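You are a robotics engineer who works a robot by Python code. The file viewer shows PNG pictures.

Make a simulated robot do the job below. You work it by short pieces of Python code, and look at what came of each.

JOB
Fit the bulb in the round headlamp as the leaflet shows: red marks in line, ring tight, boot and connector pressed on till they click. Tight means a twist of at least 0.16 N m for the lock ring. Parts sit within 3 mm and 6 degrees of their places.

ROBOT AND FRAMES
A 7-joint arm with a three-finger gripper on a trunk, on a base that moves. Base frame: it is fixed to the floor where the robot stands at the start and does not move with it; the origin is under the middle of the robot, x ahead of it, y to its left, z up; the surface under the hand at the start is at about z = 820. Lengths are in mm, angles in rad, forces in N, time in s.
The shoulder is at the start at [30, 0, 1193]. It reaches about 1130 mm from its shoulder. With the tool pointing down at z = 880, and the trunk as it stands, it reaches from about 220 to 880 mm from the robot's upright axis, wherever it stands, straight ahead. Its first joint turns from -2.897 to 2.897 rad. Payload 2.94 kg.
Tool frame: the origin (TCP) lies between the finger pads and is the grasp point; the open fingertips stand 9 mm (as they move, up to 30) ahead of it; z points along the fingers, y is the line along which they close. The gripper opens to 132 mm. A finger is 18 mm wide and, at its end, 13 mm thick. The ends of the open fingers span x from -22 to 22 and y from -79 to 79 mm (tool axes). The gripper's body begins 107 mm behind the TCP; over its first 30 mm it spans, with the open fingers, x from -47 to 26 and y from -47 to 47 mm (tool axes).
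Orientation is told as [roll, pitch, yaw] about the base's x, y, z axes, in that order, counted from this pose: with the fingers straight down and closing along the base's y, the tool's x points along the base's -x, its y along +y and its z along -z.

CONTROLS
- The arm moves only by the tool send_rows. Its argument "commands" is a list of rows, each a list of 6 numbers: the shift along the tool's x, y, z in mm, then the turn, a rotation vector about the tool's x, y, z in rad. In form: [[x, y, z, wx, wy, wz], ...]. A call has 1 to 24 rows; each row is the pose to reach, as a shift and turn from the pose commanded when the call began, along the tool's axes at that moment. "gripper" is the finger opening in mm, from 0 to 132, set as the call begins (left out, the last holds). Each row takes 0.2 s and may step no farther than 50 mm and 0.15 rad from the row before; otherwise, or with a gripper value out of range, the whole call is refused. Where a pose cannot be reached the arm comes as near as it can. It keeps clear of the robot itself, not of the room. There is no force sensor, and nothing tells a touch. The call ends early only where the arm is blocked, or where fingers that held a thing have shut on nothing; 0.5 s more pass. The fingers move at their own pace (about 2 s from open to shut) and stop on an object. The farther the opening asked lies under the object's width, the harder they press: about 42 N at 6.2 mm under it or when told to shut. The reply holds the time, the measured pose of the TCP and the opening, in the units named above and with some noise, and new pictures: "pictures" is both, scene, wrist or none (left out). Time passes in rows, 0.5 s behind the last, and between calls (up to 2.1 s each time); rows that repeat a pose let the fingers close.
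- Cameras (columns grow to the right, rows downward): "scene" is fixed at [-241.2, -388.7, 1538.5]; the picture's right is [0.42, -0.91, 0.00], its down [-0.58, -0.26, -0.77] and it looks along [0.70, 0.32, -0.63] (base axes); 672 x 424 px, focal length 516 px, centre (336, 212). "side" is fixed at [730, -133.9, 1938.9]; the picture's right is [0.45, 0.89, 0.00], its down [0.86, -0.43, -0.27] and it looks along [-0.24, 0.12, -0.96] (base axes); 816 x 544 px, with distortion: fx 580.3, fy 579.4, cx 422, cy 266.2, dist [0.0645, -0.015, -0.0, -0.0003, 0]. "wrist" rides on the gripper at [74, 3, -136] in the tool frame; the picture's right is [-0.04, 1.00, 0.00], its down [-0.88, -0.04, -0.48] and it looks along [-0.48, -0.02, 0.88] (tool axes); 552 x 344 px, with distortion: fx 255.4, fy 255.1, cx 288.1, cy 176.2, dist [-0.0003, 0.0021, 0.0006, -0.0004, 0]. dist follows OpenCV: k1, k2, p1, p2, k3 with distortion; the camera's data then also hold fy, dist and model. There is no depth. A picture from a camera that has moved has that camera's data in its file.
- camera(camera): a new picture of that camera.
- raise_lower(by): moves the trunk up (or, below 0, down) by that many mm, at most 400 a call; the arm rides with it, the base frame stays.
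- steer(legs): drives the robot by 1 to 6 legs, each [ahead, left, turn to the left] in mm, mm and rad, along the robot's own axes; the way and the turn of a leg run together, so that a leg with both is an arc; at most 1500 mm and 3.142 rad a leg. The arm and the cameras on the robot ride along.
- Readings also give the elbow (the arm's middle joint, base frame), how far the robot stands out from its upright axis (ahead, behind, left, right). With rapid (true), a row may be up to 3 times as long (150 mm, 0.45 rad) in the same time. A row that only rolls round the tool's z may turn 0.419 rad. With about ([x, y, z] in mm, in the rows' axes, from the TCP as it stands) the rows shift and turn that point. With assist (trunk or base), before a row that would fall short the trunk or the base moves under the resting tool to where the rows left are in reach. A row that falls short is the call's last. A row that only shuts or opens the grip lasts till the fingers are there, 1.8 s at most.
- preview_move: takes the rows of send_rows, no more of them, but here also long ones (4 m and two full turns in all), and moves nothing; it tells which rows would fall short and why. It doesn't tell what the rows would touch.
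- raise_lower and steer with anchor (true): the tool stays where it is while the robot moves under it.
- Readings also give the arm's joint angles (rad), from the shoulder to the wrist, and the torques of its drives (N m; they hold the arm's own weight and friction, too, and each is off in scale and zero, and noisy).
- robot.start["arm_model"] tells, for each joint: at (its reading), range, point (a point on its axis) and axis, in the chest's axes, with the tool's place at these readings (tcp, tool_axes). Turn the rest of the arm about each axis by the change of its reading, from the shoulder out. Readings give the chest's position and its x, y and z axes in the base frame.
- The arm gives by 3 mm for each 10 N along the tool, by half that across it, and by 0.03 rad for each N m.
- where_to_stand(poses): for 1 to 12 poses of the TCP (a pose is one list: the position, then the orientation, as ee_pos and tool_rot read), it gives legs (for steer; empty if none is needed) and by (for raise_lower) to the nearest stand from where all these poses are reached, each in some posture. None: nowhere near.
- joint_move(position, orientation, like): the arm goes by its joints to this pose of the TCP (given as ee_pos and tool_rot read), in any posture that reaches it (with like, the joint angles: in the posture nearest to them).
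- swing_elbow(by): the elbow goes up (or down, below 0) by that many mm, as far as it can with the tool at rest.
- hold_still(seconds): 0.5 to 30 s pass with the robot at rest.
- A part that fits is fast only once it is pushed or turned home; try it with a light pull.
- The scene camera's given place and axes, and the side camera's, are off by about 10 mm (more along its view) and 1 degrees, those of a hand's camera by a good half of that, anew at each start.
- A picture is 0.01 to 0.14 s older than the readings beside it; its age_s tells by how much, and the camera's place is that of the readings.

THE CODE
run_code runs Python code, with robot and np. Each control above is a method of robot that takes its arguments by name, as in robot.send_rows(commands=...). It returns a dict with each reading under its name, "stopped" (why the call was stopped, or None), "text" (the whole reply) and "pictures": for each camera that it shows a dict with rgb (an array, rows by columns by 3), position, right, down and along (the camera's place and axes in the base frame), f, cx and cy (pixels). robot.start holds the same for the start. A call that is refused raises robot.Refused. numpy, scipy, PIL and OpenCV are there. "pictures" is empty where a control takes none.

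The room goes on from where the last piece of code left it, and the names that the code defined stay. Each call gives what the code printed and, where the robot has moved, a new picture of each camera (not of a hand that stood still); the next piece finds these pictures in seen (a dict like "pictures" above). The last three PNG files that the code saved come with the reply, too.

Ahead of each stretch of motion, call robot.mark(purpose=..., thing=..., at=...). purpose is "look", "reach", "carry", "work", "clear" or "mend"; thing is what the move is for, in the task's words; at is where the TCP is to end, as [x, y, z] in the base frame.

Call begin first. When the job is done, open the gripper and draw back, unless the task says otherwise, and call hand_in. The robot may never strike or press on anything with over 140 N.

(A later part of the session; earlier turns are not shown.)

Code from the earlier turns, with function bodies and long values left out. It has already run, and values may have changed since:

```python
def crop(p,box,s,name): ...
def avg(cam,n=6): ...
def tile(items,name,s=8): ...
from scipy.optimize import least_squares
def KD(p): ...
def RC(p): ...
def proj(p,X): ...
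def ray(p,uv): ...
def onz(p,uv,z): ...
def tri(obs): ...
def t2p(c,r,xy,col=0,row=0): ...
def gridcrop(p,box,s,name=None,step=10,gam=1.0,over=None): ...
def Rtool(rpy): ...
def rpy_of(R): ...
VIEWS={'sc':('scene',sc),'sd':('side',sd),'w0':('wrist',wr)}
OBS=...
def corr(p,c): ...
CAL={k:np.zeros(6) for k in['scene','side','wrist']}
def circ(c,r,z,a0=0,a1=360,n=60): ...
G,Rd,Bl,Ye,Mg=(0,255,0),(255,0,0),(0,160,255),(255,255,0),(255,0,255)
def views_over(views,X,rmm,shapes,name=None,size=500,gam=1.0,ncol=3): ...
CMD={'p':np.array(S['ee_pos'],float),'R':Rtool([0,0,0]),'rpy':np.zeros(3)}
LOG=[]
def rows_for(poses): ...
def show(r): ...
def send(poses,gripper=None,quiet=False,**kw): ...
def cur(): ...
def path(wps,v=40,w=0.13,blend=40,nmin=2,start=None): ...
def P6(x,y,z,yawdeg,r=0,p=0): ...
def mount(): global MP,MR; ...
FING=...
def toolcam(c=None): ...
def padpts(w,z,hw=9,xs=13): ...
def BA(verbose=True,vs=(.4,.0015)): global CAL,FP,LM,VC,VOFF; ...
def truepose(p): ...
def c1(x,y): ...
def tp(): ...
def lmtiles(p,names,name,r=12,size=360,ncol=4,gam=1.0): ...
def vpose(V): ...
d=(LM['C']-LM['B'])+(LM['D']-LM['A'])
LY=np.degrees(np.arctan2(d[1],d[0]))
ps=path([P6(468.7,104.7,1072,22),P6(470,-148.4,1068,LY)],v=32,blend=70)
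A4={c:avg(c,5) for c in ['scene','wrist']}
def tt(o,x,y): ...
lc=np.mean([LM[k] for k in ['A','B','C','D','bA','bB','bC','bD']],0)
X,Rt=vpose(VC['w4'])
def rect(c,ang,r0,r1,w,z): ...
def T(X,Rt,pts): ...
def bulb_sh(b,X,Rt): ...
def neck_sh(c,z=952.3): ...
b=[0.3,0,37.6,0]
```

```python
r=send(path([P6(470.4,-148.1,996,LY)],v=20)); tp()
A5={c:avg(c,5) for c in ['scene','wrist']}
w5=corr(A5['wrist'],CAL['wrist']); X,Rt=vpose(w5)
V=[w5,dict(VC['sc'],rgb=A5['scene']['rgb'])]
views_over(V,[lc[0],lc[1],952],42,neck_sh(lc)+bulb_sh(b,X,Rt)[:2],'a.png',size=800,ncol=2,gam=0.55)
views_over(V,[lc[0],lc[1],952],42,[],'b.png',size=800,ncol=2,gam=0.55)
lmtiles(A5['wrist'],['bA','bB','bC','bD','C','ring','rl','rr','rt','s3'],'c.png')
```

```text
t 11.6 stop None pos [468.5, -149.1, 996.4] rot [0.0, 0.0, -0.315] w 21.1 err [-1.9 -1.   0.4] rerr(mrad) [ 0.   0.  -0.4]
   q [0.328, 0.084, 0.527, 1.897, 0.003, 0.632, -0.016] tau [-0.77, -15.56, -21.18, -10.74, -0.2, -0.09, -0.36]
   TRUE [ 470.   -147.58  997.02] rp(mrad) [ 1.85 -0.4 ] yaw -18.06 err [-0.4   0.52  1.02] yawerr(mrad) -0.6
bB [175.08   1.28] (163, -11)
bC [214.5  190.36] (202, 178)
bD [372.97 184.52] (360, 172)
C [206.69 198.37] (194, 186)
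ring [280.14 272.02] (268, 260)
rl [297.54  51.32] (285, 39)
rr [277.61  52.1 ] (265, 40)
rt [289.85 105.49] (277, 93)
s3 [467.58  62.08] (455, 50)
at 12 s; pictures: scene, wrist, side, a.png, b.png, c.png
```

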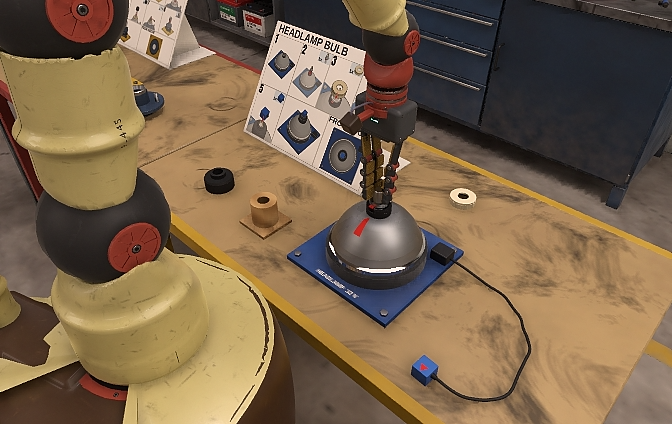

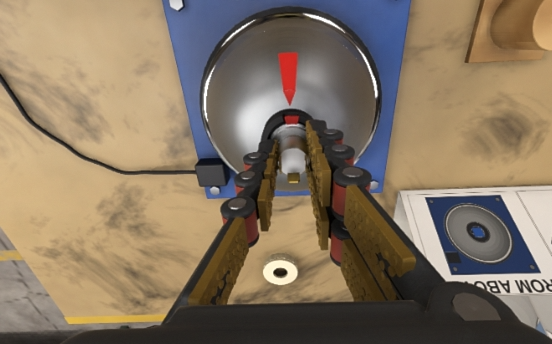

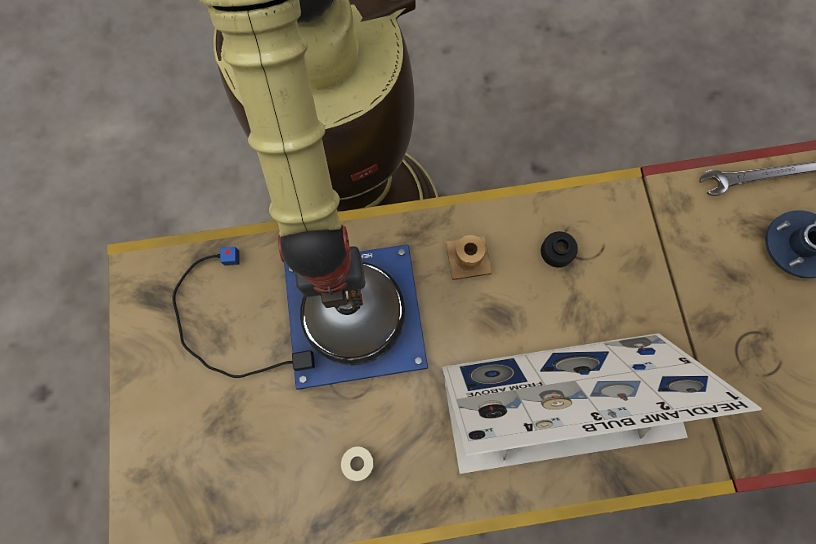

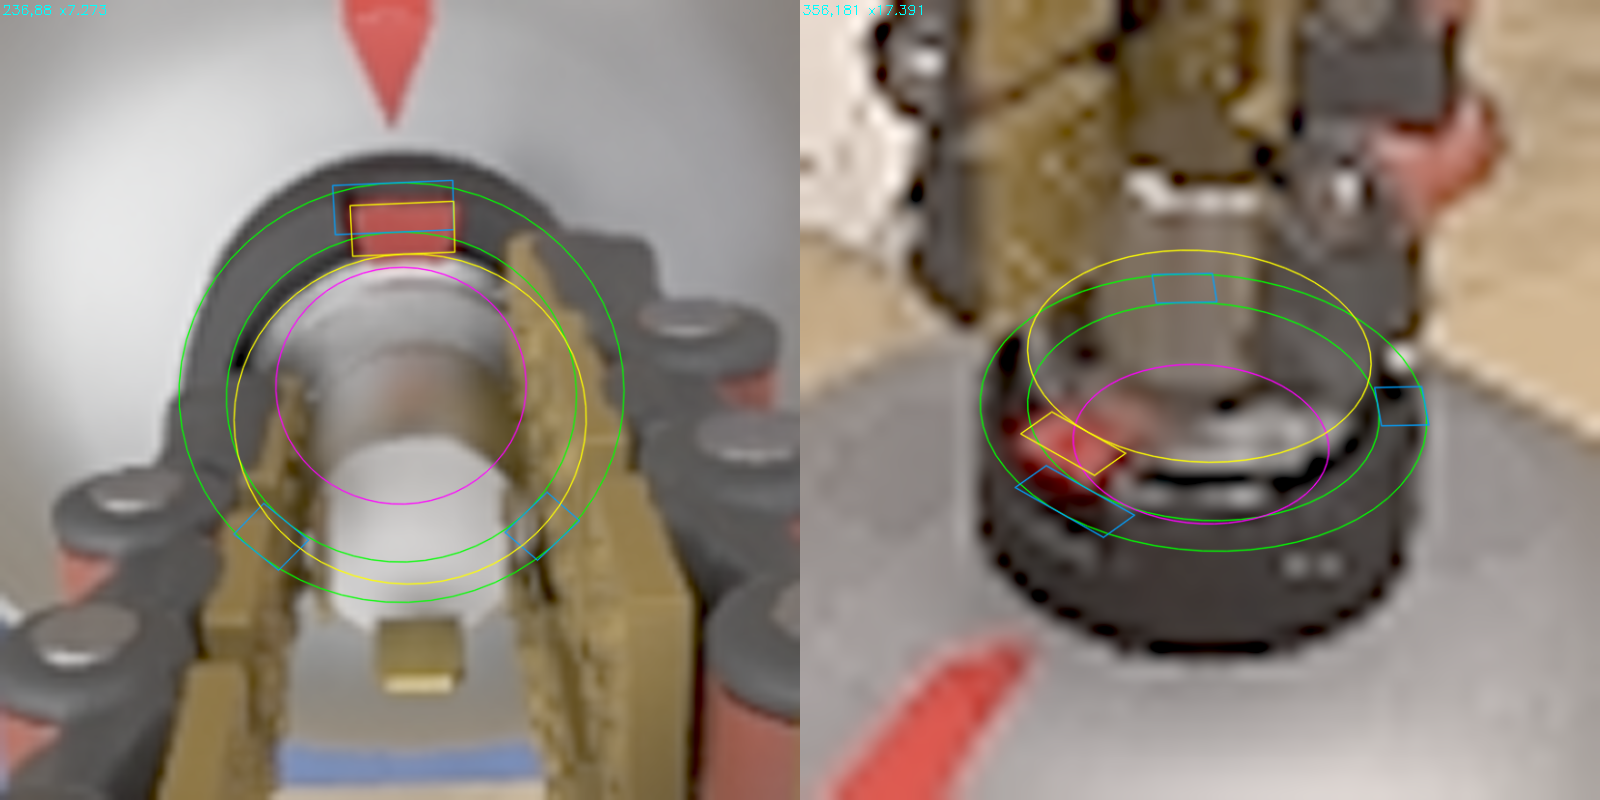

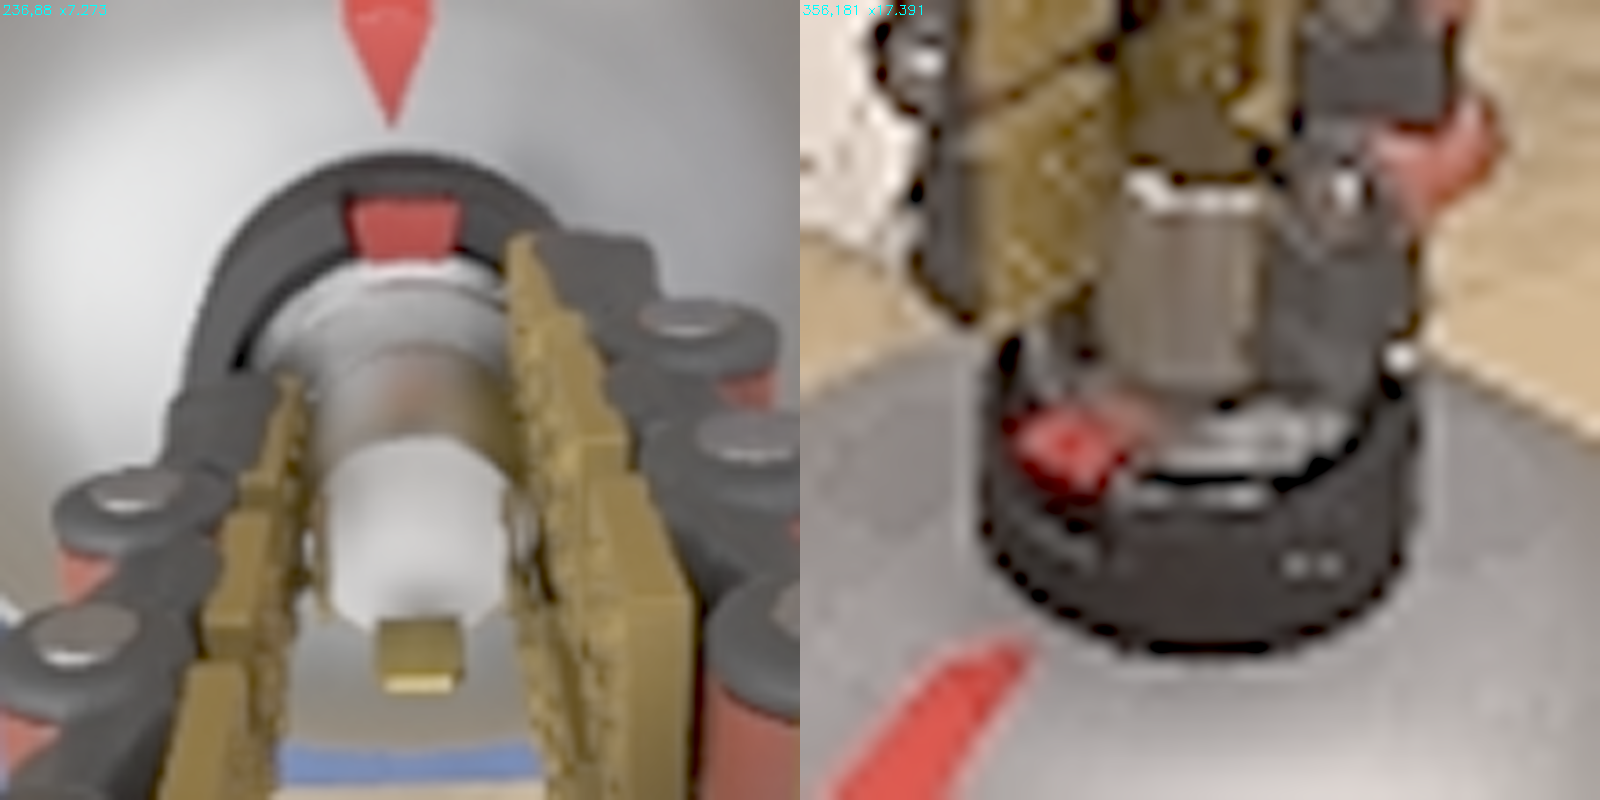

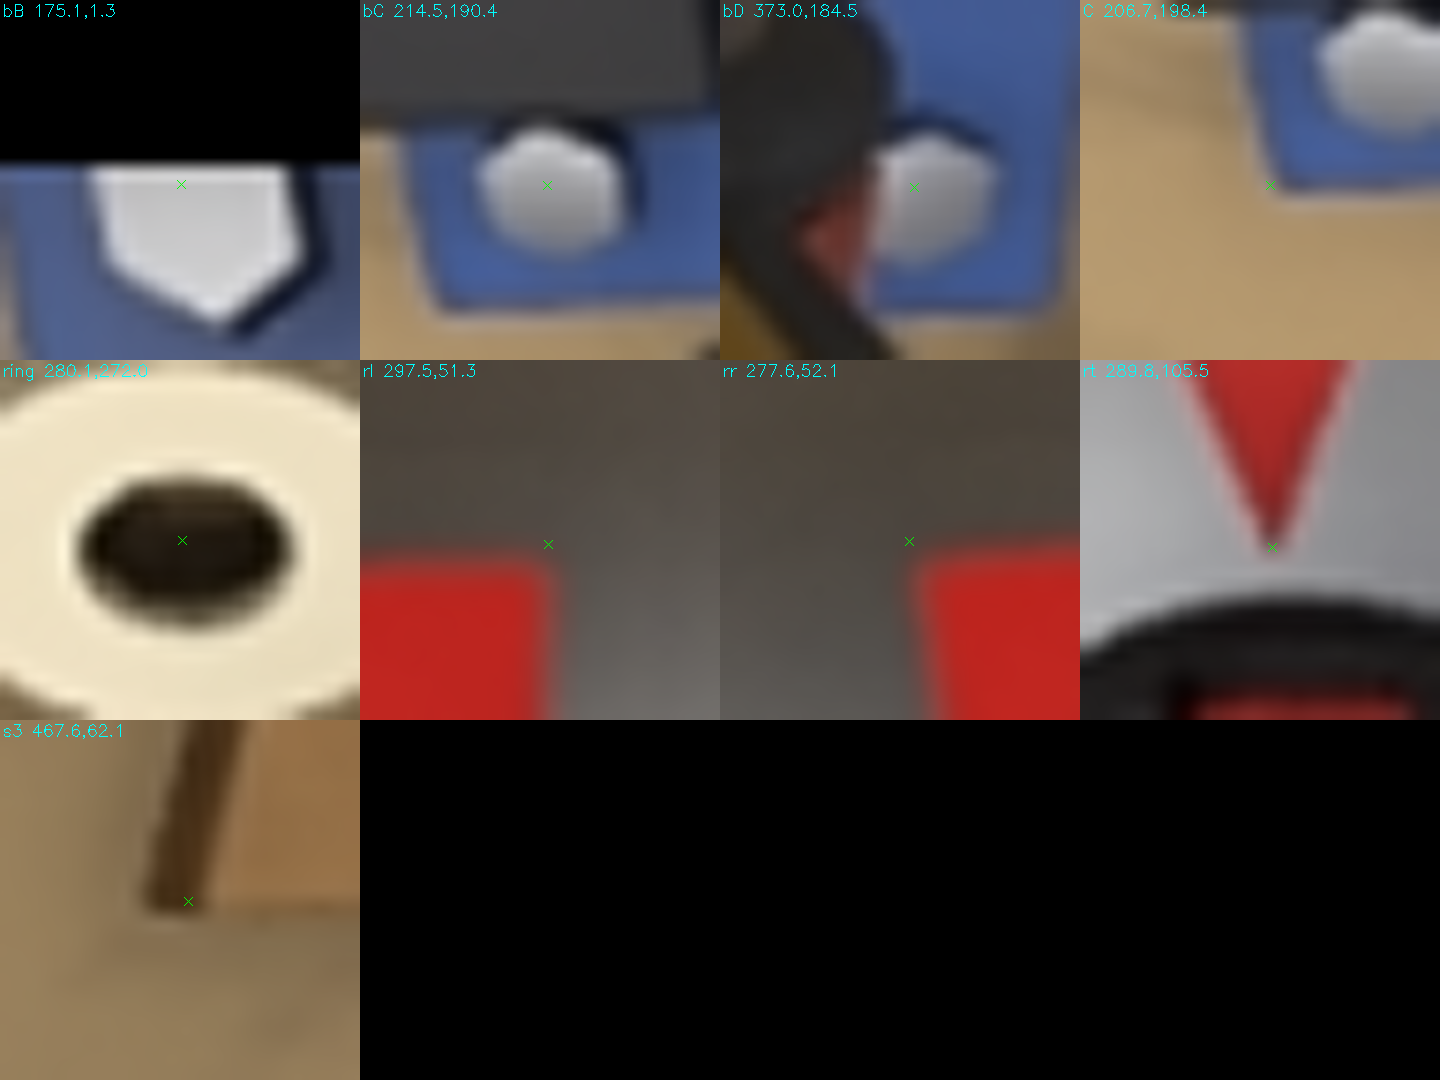

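```python
VIEWS['w5']=('wrist',A5['wrist'])
OBS['w5']=dict(bC=tt((202,178),552,194),bD=tt((360,172),922,199),C=tt((194,186),1276,197),ring=tt((268,260),185,554),rl=tt((285,39),553,559),rr=tt((265,40),915,560),rt=tt((277,93),1274,560),s3=tt((455,50),202,913))
BA(False,vs=(.7,.003))
lc=np.mean([LM[k] for k in ['A','B','C','D','bA','bB','bC','bD']],0)
X,Rt=vpose(VC['w5']); print(lc,X,1000*rpy_of(Rt))
e=lc[:2]-T(X,Rt,[0.4,0.25,38])[0,:2]; print(e)
e=np.clip(e,-1.2,1.2)
r=send(path([P6(470.4+e[0],-148.1+e[1],993,LY),P6(470.4+e[0],-148.1+e[1],984.5,LY)],v=3.5,blend=1)); tp()
A6={c:avg(c,5) for c in ['scene','wrist']}
w6=corr(A6['wrist'],CAL['wrist']); X,Rt=vpose(w6)
V=[w6,dict(VC['sc'],rgb=A6['scene']['rgb'])]
views_over(V,[lc[0],lc[1],952],42,neck_sh(lc)+bulb_sh(b,X,Rt)[:2],'a.png',size=800,ncol=2,gam=0.55)
views_over(V,[lc[0],lc[1],952],42,[],'b.png',size=800,ncol=2,gam=0.55);
```

```text
[ 469.86 -148.3   832.13] [ 469.57 -147.51  996.66] [   0.36    0.92 -315.23]
[ 0.62 -1.17]
t 13.1 stop None pos [469.4, -147.8, 988.4] rot [-0.002, 0.007, -0.315] w 21.1 err [-1.62  1.47  3.9 ] rerr(mrad) [ 0.27  7.28 -0.4 ]
   q [0.328, 0.103, 0.534, 1.887, -0.002, 0.623, -0.01] tau [-0.55, -14.88, -20.32, -12.18, 0.11, -2.11, -0.49]
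   TRUE [ 469.68 -149.58  989.04] rp(mrad) [-0.74  6.24] yaw -18.18 err [-1.34 -0.31  4.54] yawerr(mrad) -2.7
at 13 s; pictures: scene, wrist, side, a.png, b.png
```

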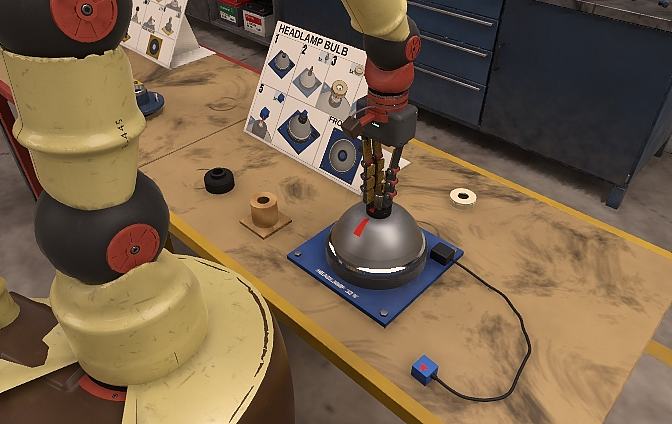

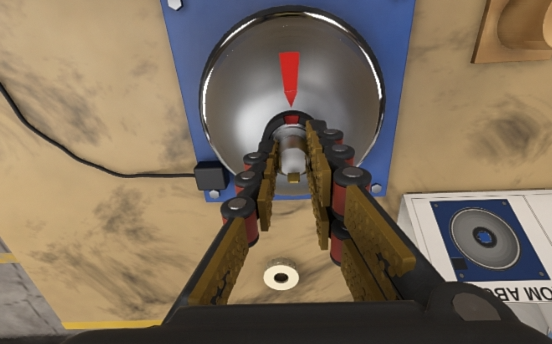

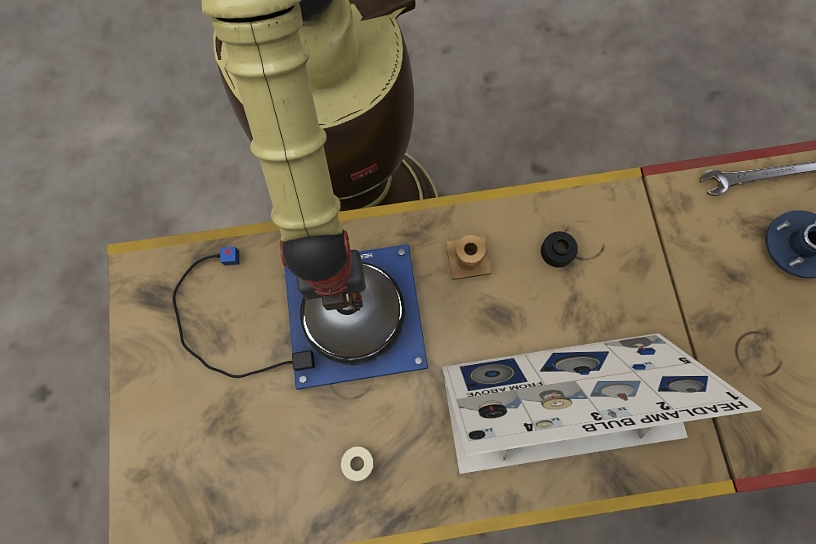

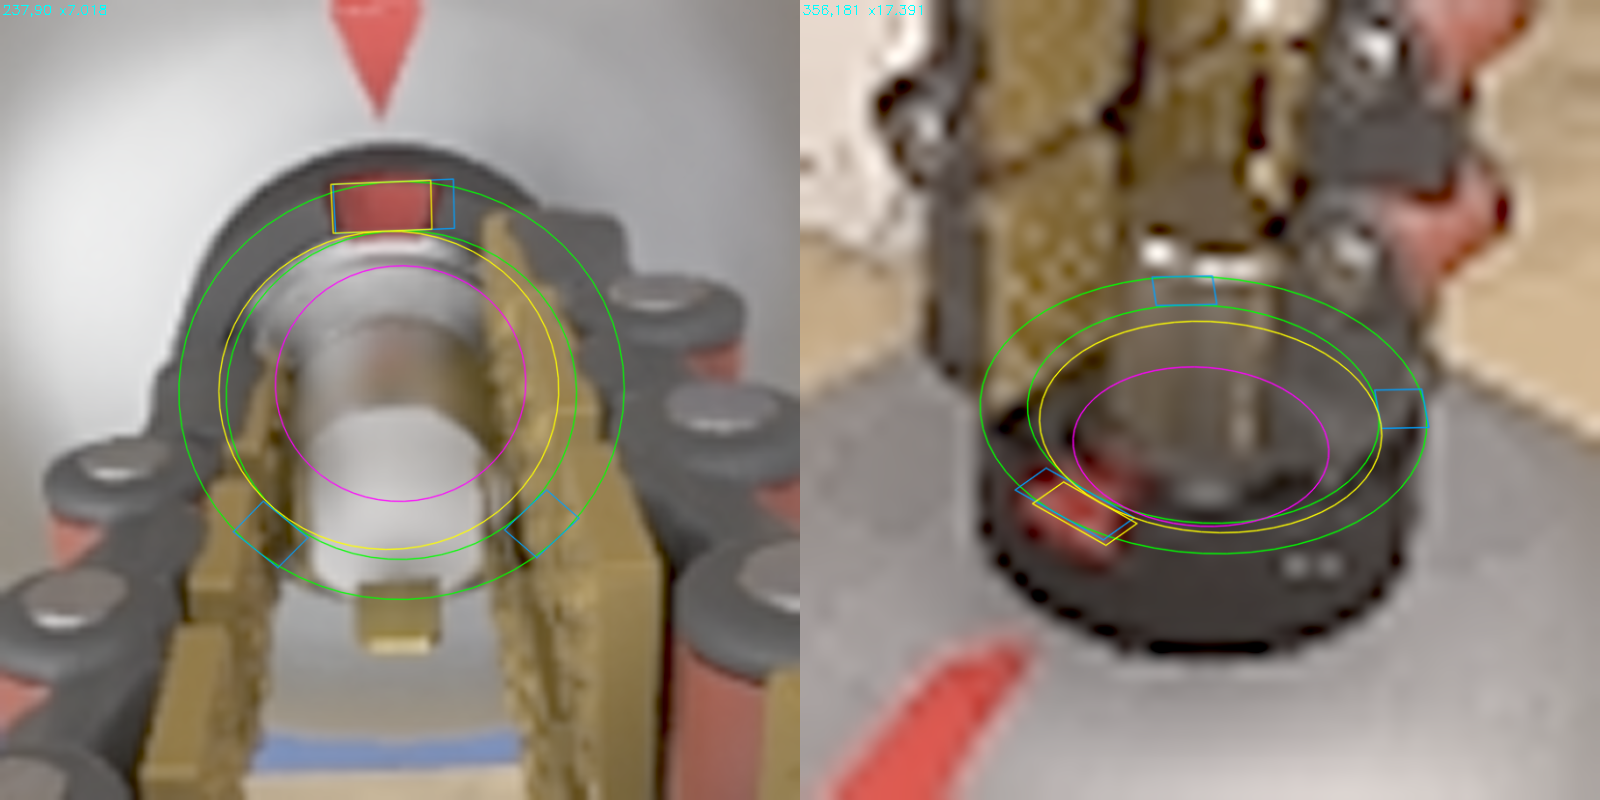

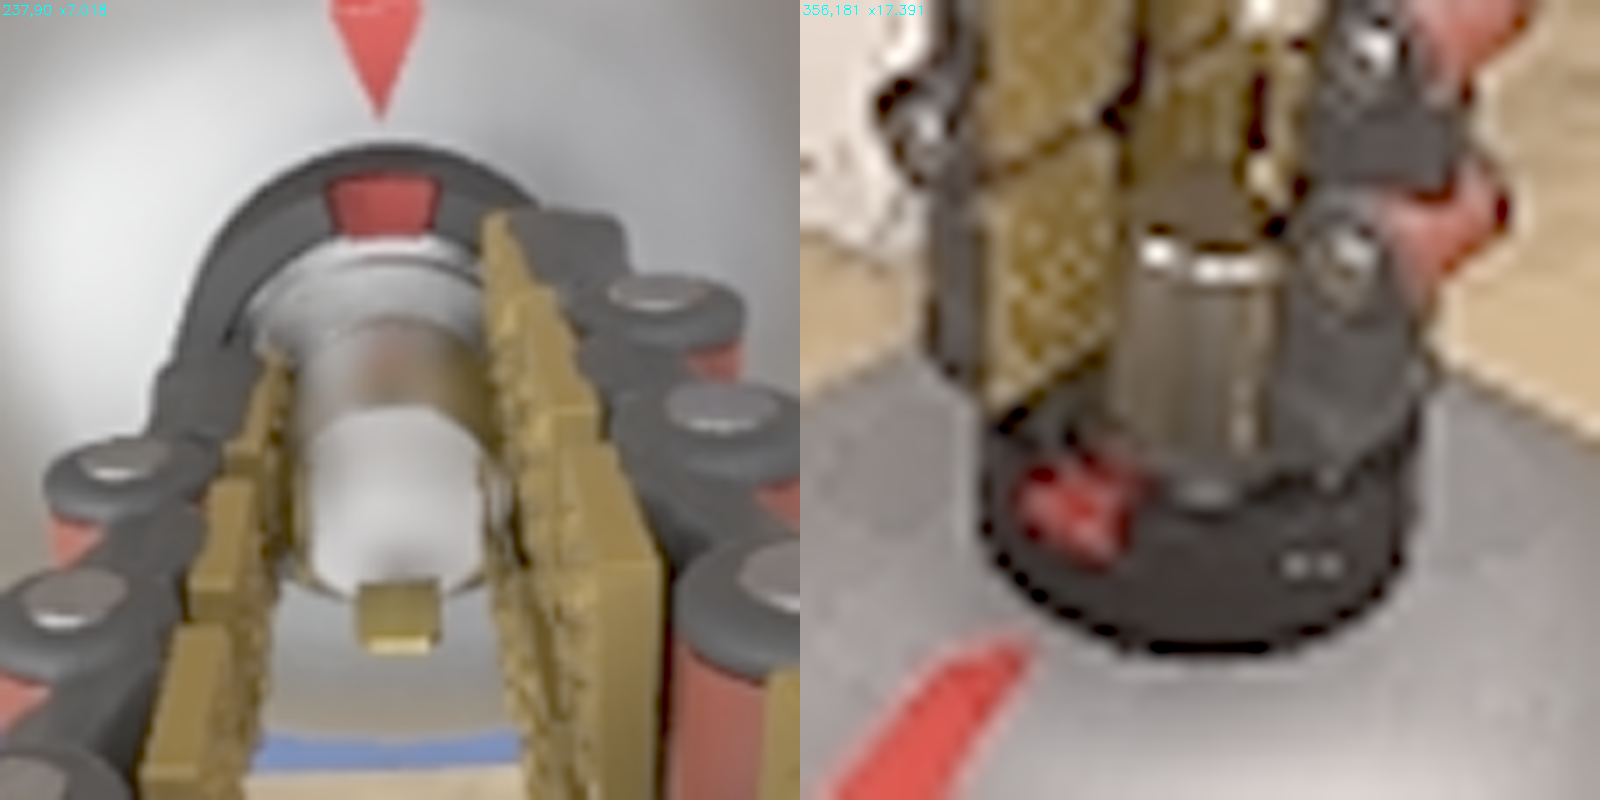

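```python
robot.mark(purpose='clear',thing='bulb',at=[470,-148.5,1045])
r=send([cur()],gripper=44)
RG=LM['ring'].copy(); print(RG)
ps=path([P6(470.5,-148.8,1075,LY),P6(RG[0],RG[1],1040,58),P6(RG[0]+.5,RG[1],915,64)],v=38,w=0.14,blend=55)
print(len(ps)); print(robot.preview_move(commands=rows_for(ps+[P6(RG[0],RG[1],850,64)]))['text'])
robot.mark(purpose='reach',thing='lock ring',at=[float(RG[0]),float(RG[1]),852])
r=send(ps,gripper=80); tp()
A7={c:avg(c,5) for c in ['scene','wrist','side']}
w7=corr(A7['wrist'],CAL['wrist'])
def bulbW(c,z=950.8): 
    return [(rect(c,LY+180,18,23,10,z),Ye),(circ(c,10.3,z+26),Ye),(rect(c,LY,7.5,8.5,7.8,z+39.5),Ye)]
V=[dict(VC['sd'],rgb=A7['side']['rgb']),dict(VC['sc'],rgb=A7['scene']['rgb'])]
views_over(V,[lc[0],lc[1],960],42,neck_sh(lc)[:1]+bulbW(lc),'a.png',size=700,ncol=2,gam=0.7)
views_over([w7],RG,60,[(circ(RG,29,RG[2]),G),(circ(RG,12,RG[2]),G),(circ(RG,29,820.5),Mg)],'b.png',size=900,ncol=1);
```

```text
t 14.3 stop None pos [469.7, -149.9, 985.2] rot [-0.002, 0.005, -0.316] w 43.7 err [-1.32 -0.63  0.7 ] rerr(mrad) [-0.35  5.37 -1.4 ]
   q [0.328, 0.103, 0.538, 1.888, -0.002, 0.614, -0.01] tau [-0.2, -15.91, -21.06, -10.74, -0.07, -0.11, -0.42]
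[ 720.49 -258.82  834.84]
16
every row is in reach
t 18.5 stop None pos [721.2, -260.6, 917.1] rot [0.003, 0.001, 1.119] w 79.6 err [ 0.21 -1.78  2.1 ] rerr(mrad) [0.41 3.14 1.99]
   q [0.361, 0.798, 0.325, 1.105, 0.002, 0.911, -1.48] tau [-0.53, -29.71, -26.59, -13.72, -0.24, -0.01, -0.34]
   TRUE [ 721.84 -259.64  915.97] rp(mrad) [4.15 1.58] yaw 64.07 err [ 0.85 -0.81  0.97] yawerr(mrad) 1.1
at 19 s; pictures: scene, wrist, side, a.png, b.png
```

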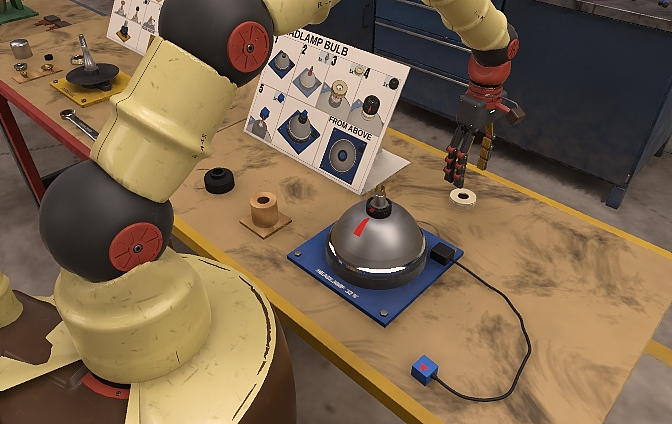

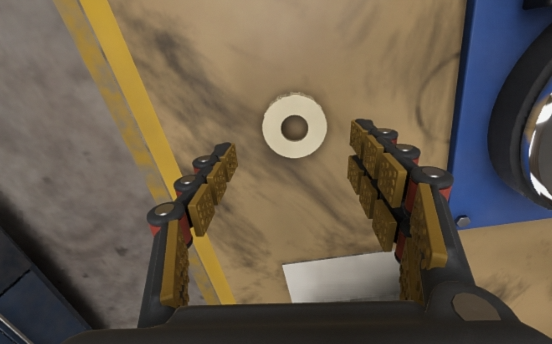

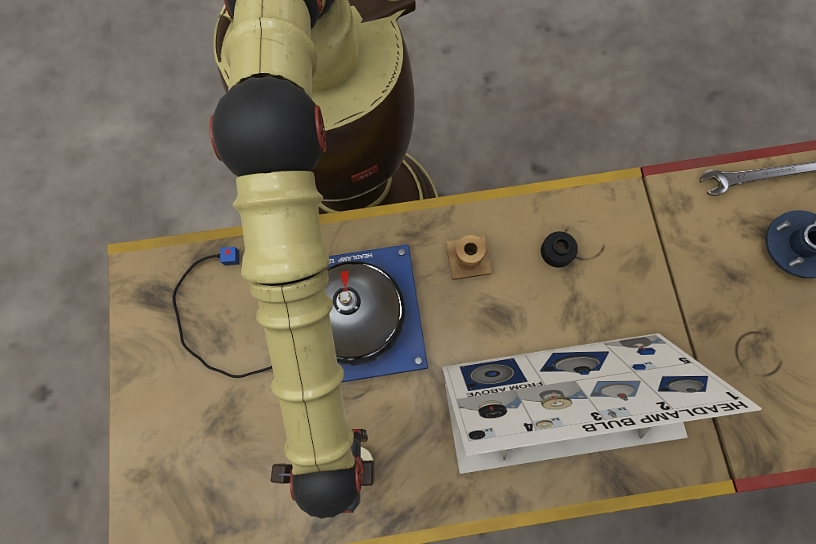

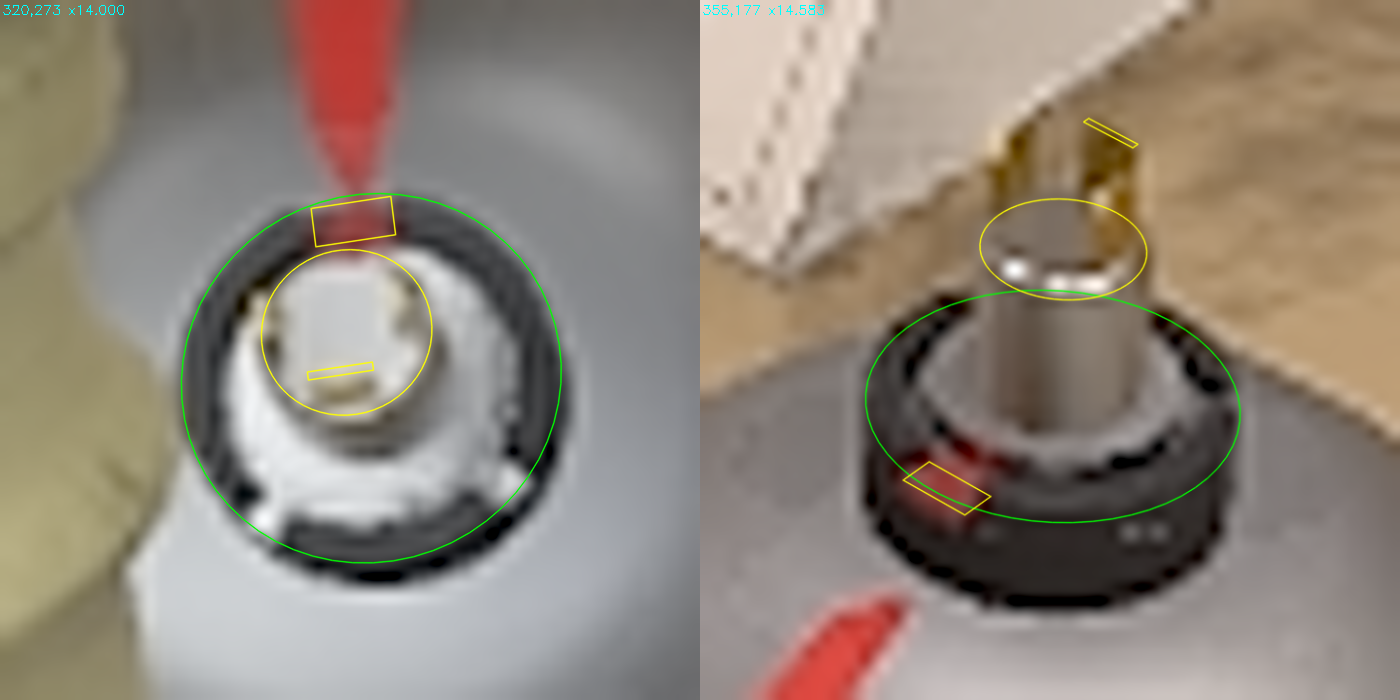

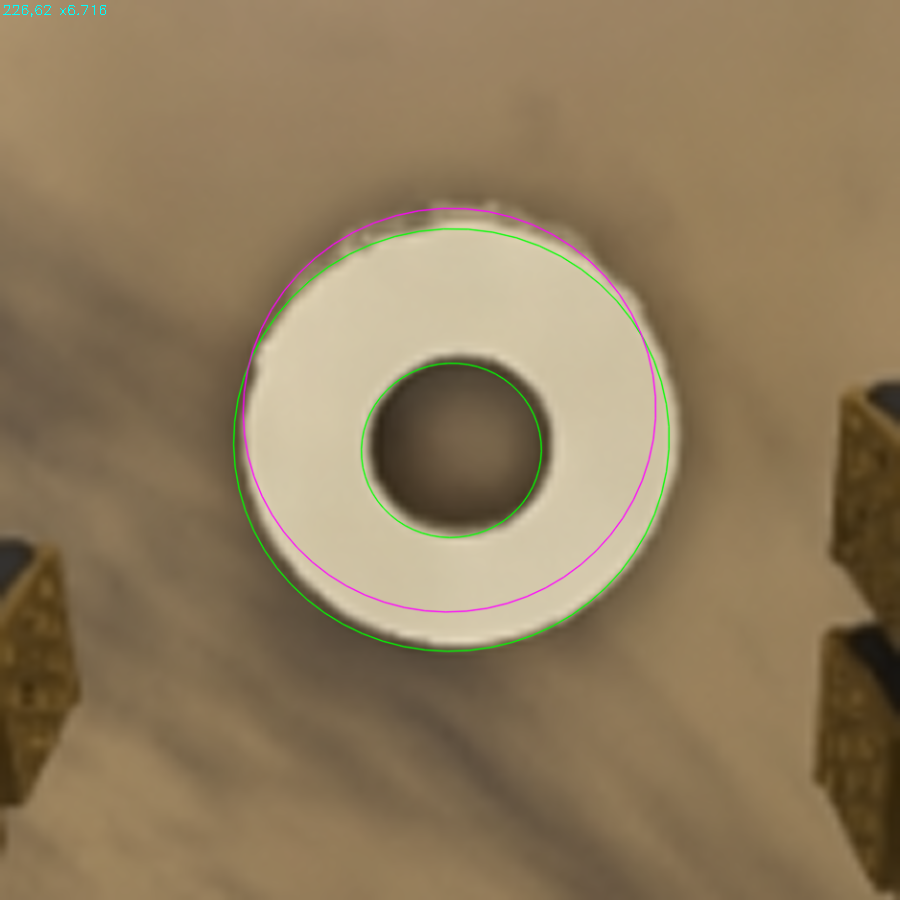

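```python
from scipy.ndimage import map_coordinates, gaussian_filter
def edge_pts(p,pts3,sign,span=4,chan=None,thr=4):
    """sub-pixel edges along outward normals of a projected closed curve; sign=+1: brighter outside"""
    im=p['rgb'].astype(np.float32); g=im.mean(2) if chan is None else im@np.array(chan,np.float32)
    uv=proj(p,pts3); t=np.gradient(uv,axis=0); n=np.stack([t[:,1],-t[:,0]],1); n/=np.linalg.norm(n,axis=1)[:,None]
    return uv,n,g
def fit_circles(p,c0,circles,X=np.zeros(3),Rt=np.eye(3),free_z=False,free_r=False,span=4,chan=None,thr=4,tilt=False):
    """circles: (r,z,sign,[(a0,a1),..]); centre fitted in the frame X,Rt"""
    im=p['rgb'].astype(np.float32); g=im.mean(2) if chan is None else im@np.array(chan,np.float32)
    x=np.r_[c0[:2],0.,0.,0.,np.zeros(len(circles))]
    def pts(x,i,dr=0):
        r,z,sg,arcs=circles[i]
        Q=np.vstack([circ(x[:2],r+x[5+i]+dr,z+x[2],a,b,max(3,int((b-a)/4))) for a,b in arcs])
        Q[:,2]+=(Q[:,0]-x[0])*x[3]+(Q[:,1]-x[1])*x[4]
        return proj(p,T(X,Rt,Q))
    for it in range(3):
        E=[]
        for i,(r,z,sg,arcs) in enumerate(circles):
            uv=pts(x,i); n=pts(x,i,.1)-uv; n/=np.linalg.norm(n,axis=1)[:,None]
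            sp=span if it==0 else 2
            s=np.arange(-sp,sp+.01,.1); Q=uv[:,None]+n[:,None]*s[None,:,None]-.5
            prof=map_coordinates(g,[Q[...,1],Q[...,0]],order=3,mode='nearest'); d=np.gradient(gaussian_filter(prof,(0,4)),axis=1)*sg*10
            k=d.argmax(1); ok=(d.max(1)>thr)&(k>0)&(k<len(s)-1)
            E.append((uv+n*s[k][:,None],n,ok))
        def f(x):
            r=[(((pts(x,i)-e)*n).sum(1))[ok] for i,(e,n,ok) in enumerate(E)]
            return np.r_[np.concatenate(r),x[2]*(0.01 if free_z else 100),x[3:5]*(.1 if tilt else 1e4),x[5:]*(0.01 if free_r else 100)]
        s_=least_squares(f,x,loss='soft_l1',f_scale=.3); x=s_.x
    print('fit',x.round(3),'rms',round(float(np.sqrt(np.mean(s_.fun**2))),2),[int(e[2].sum()) for e in E])
    return x
full=[(0,360)]
x=fit_circles(w7,RG,[(29,RG[2],-1,full),(12,RG[2],1,full)],free_r=True,chan=[0,0,1])
print(proj(w7,[x[0],x[1],RG[2]]))
lmtiles(A7['wrist'],['bD','D','bC','C'],'a.png')
gridcrop(A7['wrist'],(200,105,390,205),7,'b.png');
```

```text
fit [ 719.   -258.88   -0.     -0.     -0.     -0.18    0.23] rms 0.18 [90, 90]
[[294.65 128.55]]
bD [462.68 222.71] (450, 210)
D [443.82 232.57] (431, 220)
at 19 s; pictures: a.png, b.png
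```

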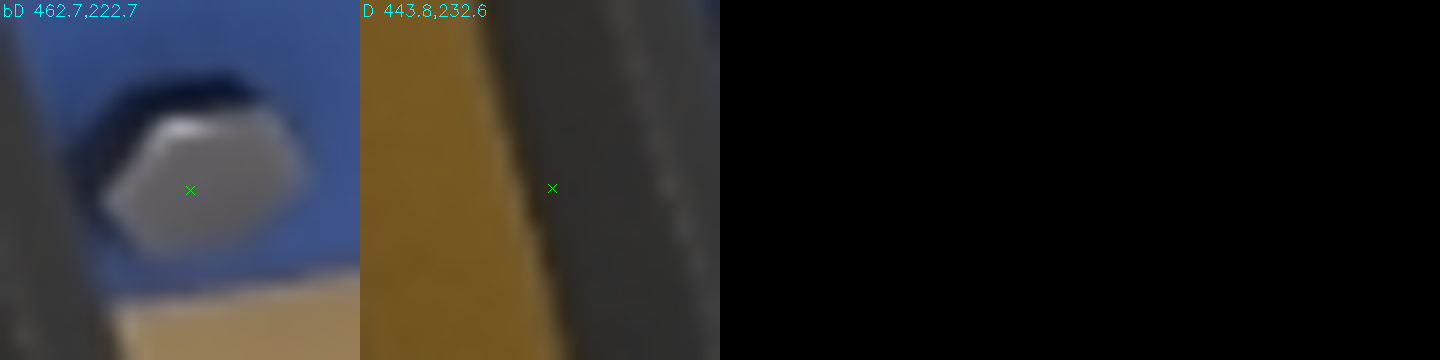

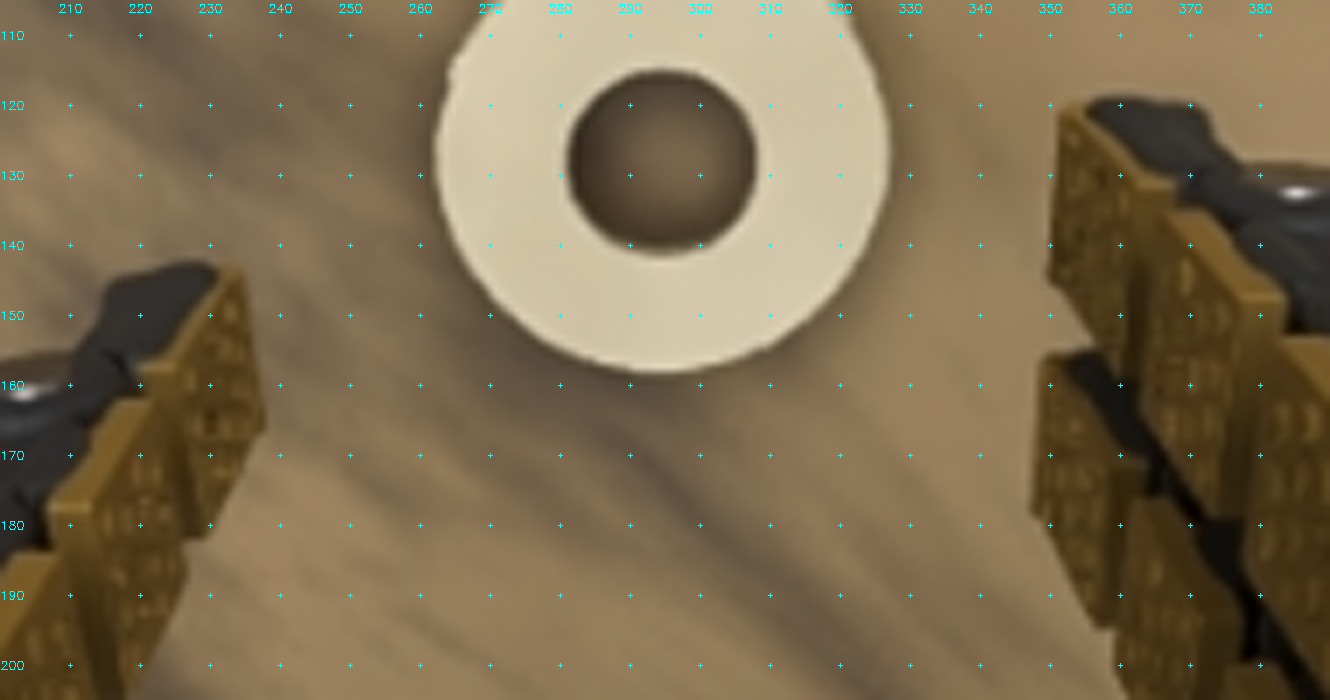

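```python
VIEWS['w7']=('wrist',A7['wrist'])
OBS['w7']=dict(ring=(294.65,128.55),bD=tt((450,210),207,184))
FING.append((79.8,27,3,[(234.6,143.2),(238.1,166.4),(351.4,119.8),(349.7,145),(348.8,155.6),(347.3,178.4)]))
BA(False,vs=(.7,.002)); print(CAL['wrist'][:3],np.degrees(CAL['wrist'][3:]),FP)
lc=np.mean([LM[k] for k in ['A','B','C','D','bA','bB','bC','bD']],0); RG=LM['ring']; print(lc,LM['A'],LM['s1'],RG)
X,Rt=vpose(VC['w7']); print(X,1000*rpy_of(Rt),X-CMD['p'])
e=RG[:2]-X[:2]; print(e)
r=send(path([P6(CMD['p'][0]+e[0],CMD['p'][1]+e[1],851.8,64)],v=22)); tp()
A8={c:avg(c,4) for c in ['scene','wrist']}
tc=dict(toolcam(),rgb=A8['wrist']['rgb'])
x=fit_circles(tc,[0,0],[(28.85,18,-1,full),(12.2,18,1,full)],free_z=True,chan=[0,0,1],span=6)
views_over([dict(VC['sc'],rgb=A8['scene']['rgb'])],RG,60,[],'b.png',size=700,ncol=1);
```

```text
[-2.33  5.71 -2.31] [ 0.57 -0.19 -0.04] [ 8.87 12.98  0.26  9.1  29.97 26.79]
[ 469.39 -148.21  832.48] [389.9    8.5  829.97] [442.48 154.54 825.63] [ 719.41 -258.8   835.2 ]
[ 722.23 -259.44  916.19] [   3.91    0.93 1118.06] [ 1.24 -0.62  1.19]
[-2.82  0.64]
t 20.0 stop None pos [720.3, -261.0, 860.3] rot [-0.018, 0.002, 1.12] w 80.9 err [ 2.12 -2.82  8.5 ] rerr(mrad) [ -9.67 -15.32   3.01]
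   q [0.361, 0.853, 0.36, 1.094, -0.002, 0.81, -1.478] tau [-0.3, -23.42, -18.24, -5.36, -0.21, 1.81, -0.37]
   TRUE [ 719.99 -259.05  858.42] rp(mrad) [-18.43   3.45] yaw 64.15 err [ 1.82 -0.87  6.62] yawerr(mrad) 2.6
fit [-2.22 -1.15  6.51  0.   -0.   -0.    0.  ] rms 0.85 [17, 22]
at 20 s; pictures: scene, wrist, side, b.png
```

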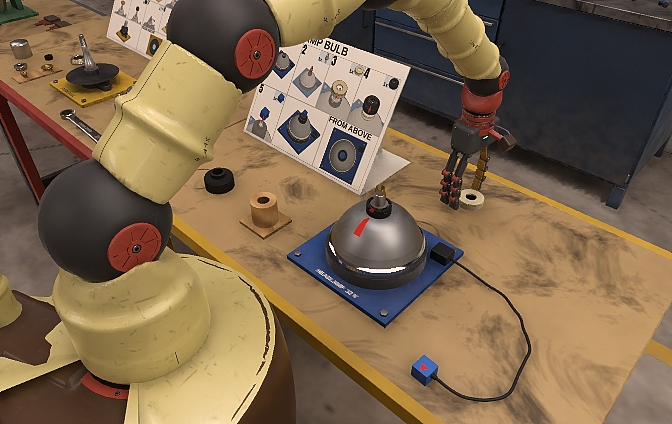

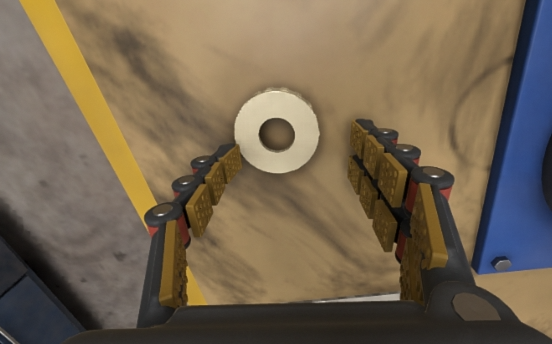

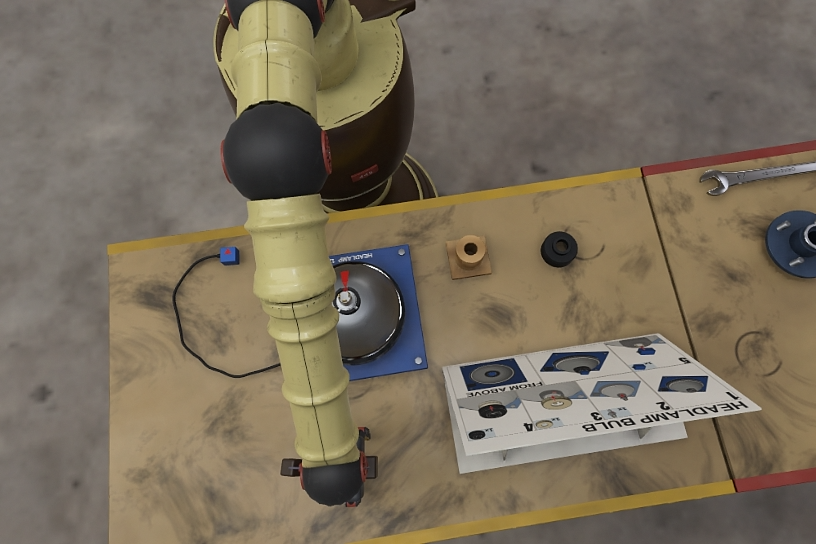

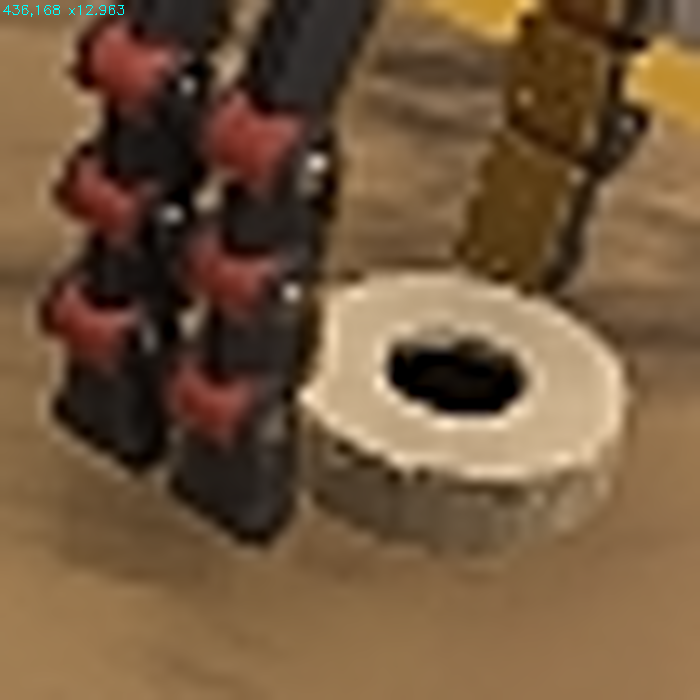

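```python
print(r['text'])
A8b={c:avg(c,6) for c in ['scene','wrist','side']}
print(truepose(A8b['wrist'])[0],truepose(A8['wrist'])[0])
w8=corr(A8b['wrist'],CAL['wrist'])
c0=onz(w8,(276.5,134),835); print(c0)
x=fit_circles(w8,c0,[(28.85,835,-1,full),(12.2,835,1,full)],free_z=True,chan=[0,0,1],span=5,tilt=True)
x=fit_circles(w8,c0,[(28.85,835,-1,full),(12.2,835,1,full)],free_z=True,chan=[0,0,1],span=5)
X,Rt=vpose(w8); print(Rt.T@(np.r_[x[:2],835+x[2]]-X)); print(T(X,Rt,padpts(80,26.8)))
gridcrop(A8b['wrist'],(180,75,340,205),8,'a.png',gam=.7)
views_over([dict(VC['sc'],rgb=A8b['scene']['rgb']),dict(VC['sc'],rgb=A7['scene']['rgb'])],RG,70,[(circ(x,29,835),G),(circ(RG,29,835),Mg),(T(X,Rt,padpts(80,26.8))[:2],Bl),(T(X,Rt,padpts(106,26.8))[2:],Bl)],'b.png',size=800,ncol=2)
print(np.array([l[0] for l in LOG[-2:]]))
```

```text
clock: 20.0
ee_pos: [720.3, -261.0, 860.3]
tool_rot: [-0.018, 0.002, 1.12]
width: 80.9
joint angles: [0.361, 0.853, 0.36, 1.094, -0.002, 0.81, -1.478]
joint torques: [-0.3, -23.42, -18.24, -5.36, -0.21, 1.81, -0.37]
elbow: [399.4, -137.3, 1379.8]
joints allow a turn about the tool's z of: [4.363, -1.396]
trunk travel left (down, up): [-257.0, 283.0]
robot x, y, heading: [-2.6, 0.6, 0.002]
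stands out: [778.0, 270.0, 270.0, 347.0]
chest position: [6.5, -0.8, 1192.3]
chest axes: [[1.0, 0.0001, -0.0055], [-0.0001, 1.0, 0.0009], [0.0055, -0.0009, 1.0]]
[ 719.99 -259.05  858.42] [ 719.99 -259.05  858.42]
[ 722.93 -277.55  835.  ]
fit [ 723.63 -276.12   -1.53   -0.      0.     -0.      0.  ] rms 0.31 [90, 90]
fit [ 723.63 -276.1    -1.6    -0.      0.     -0.      0.  ] rms 0.31 [90, 90]
[ 13.67 -10.25  25.26]
[[ 752.47 -284.89  832.4 ]
 [ 760.31 -268.69  832.33]
 [ 674.81 -261.71  830.97]
 [ 682.66 -245.52  830.9 ]
 [ 686.15 -238.32  830.88]
 [ 694.   -222.12  830.81]]
[[ 720.99 -258.82  915.      0.      0.      1.12]
 [ 718.18 -258.18  851.8     0.      0.      1.12]]
at 20 s; pictures: a.png, b.png
```

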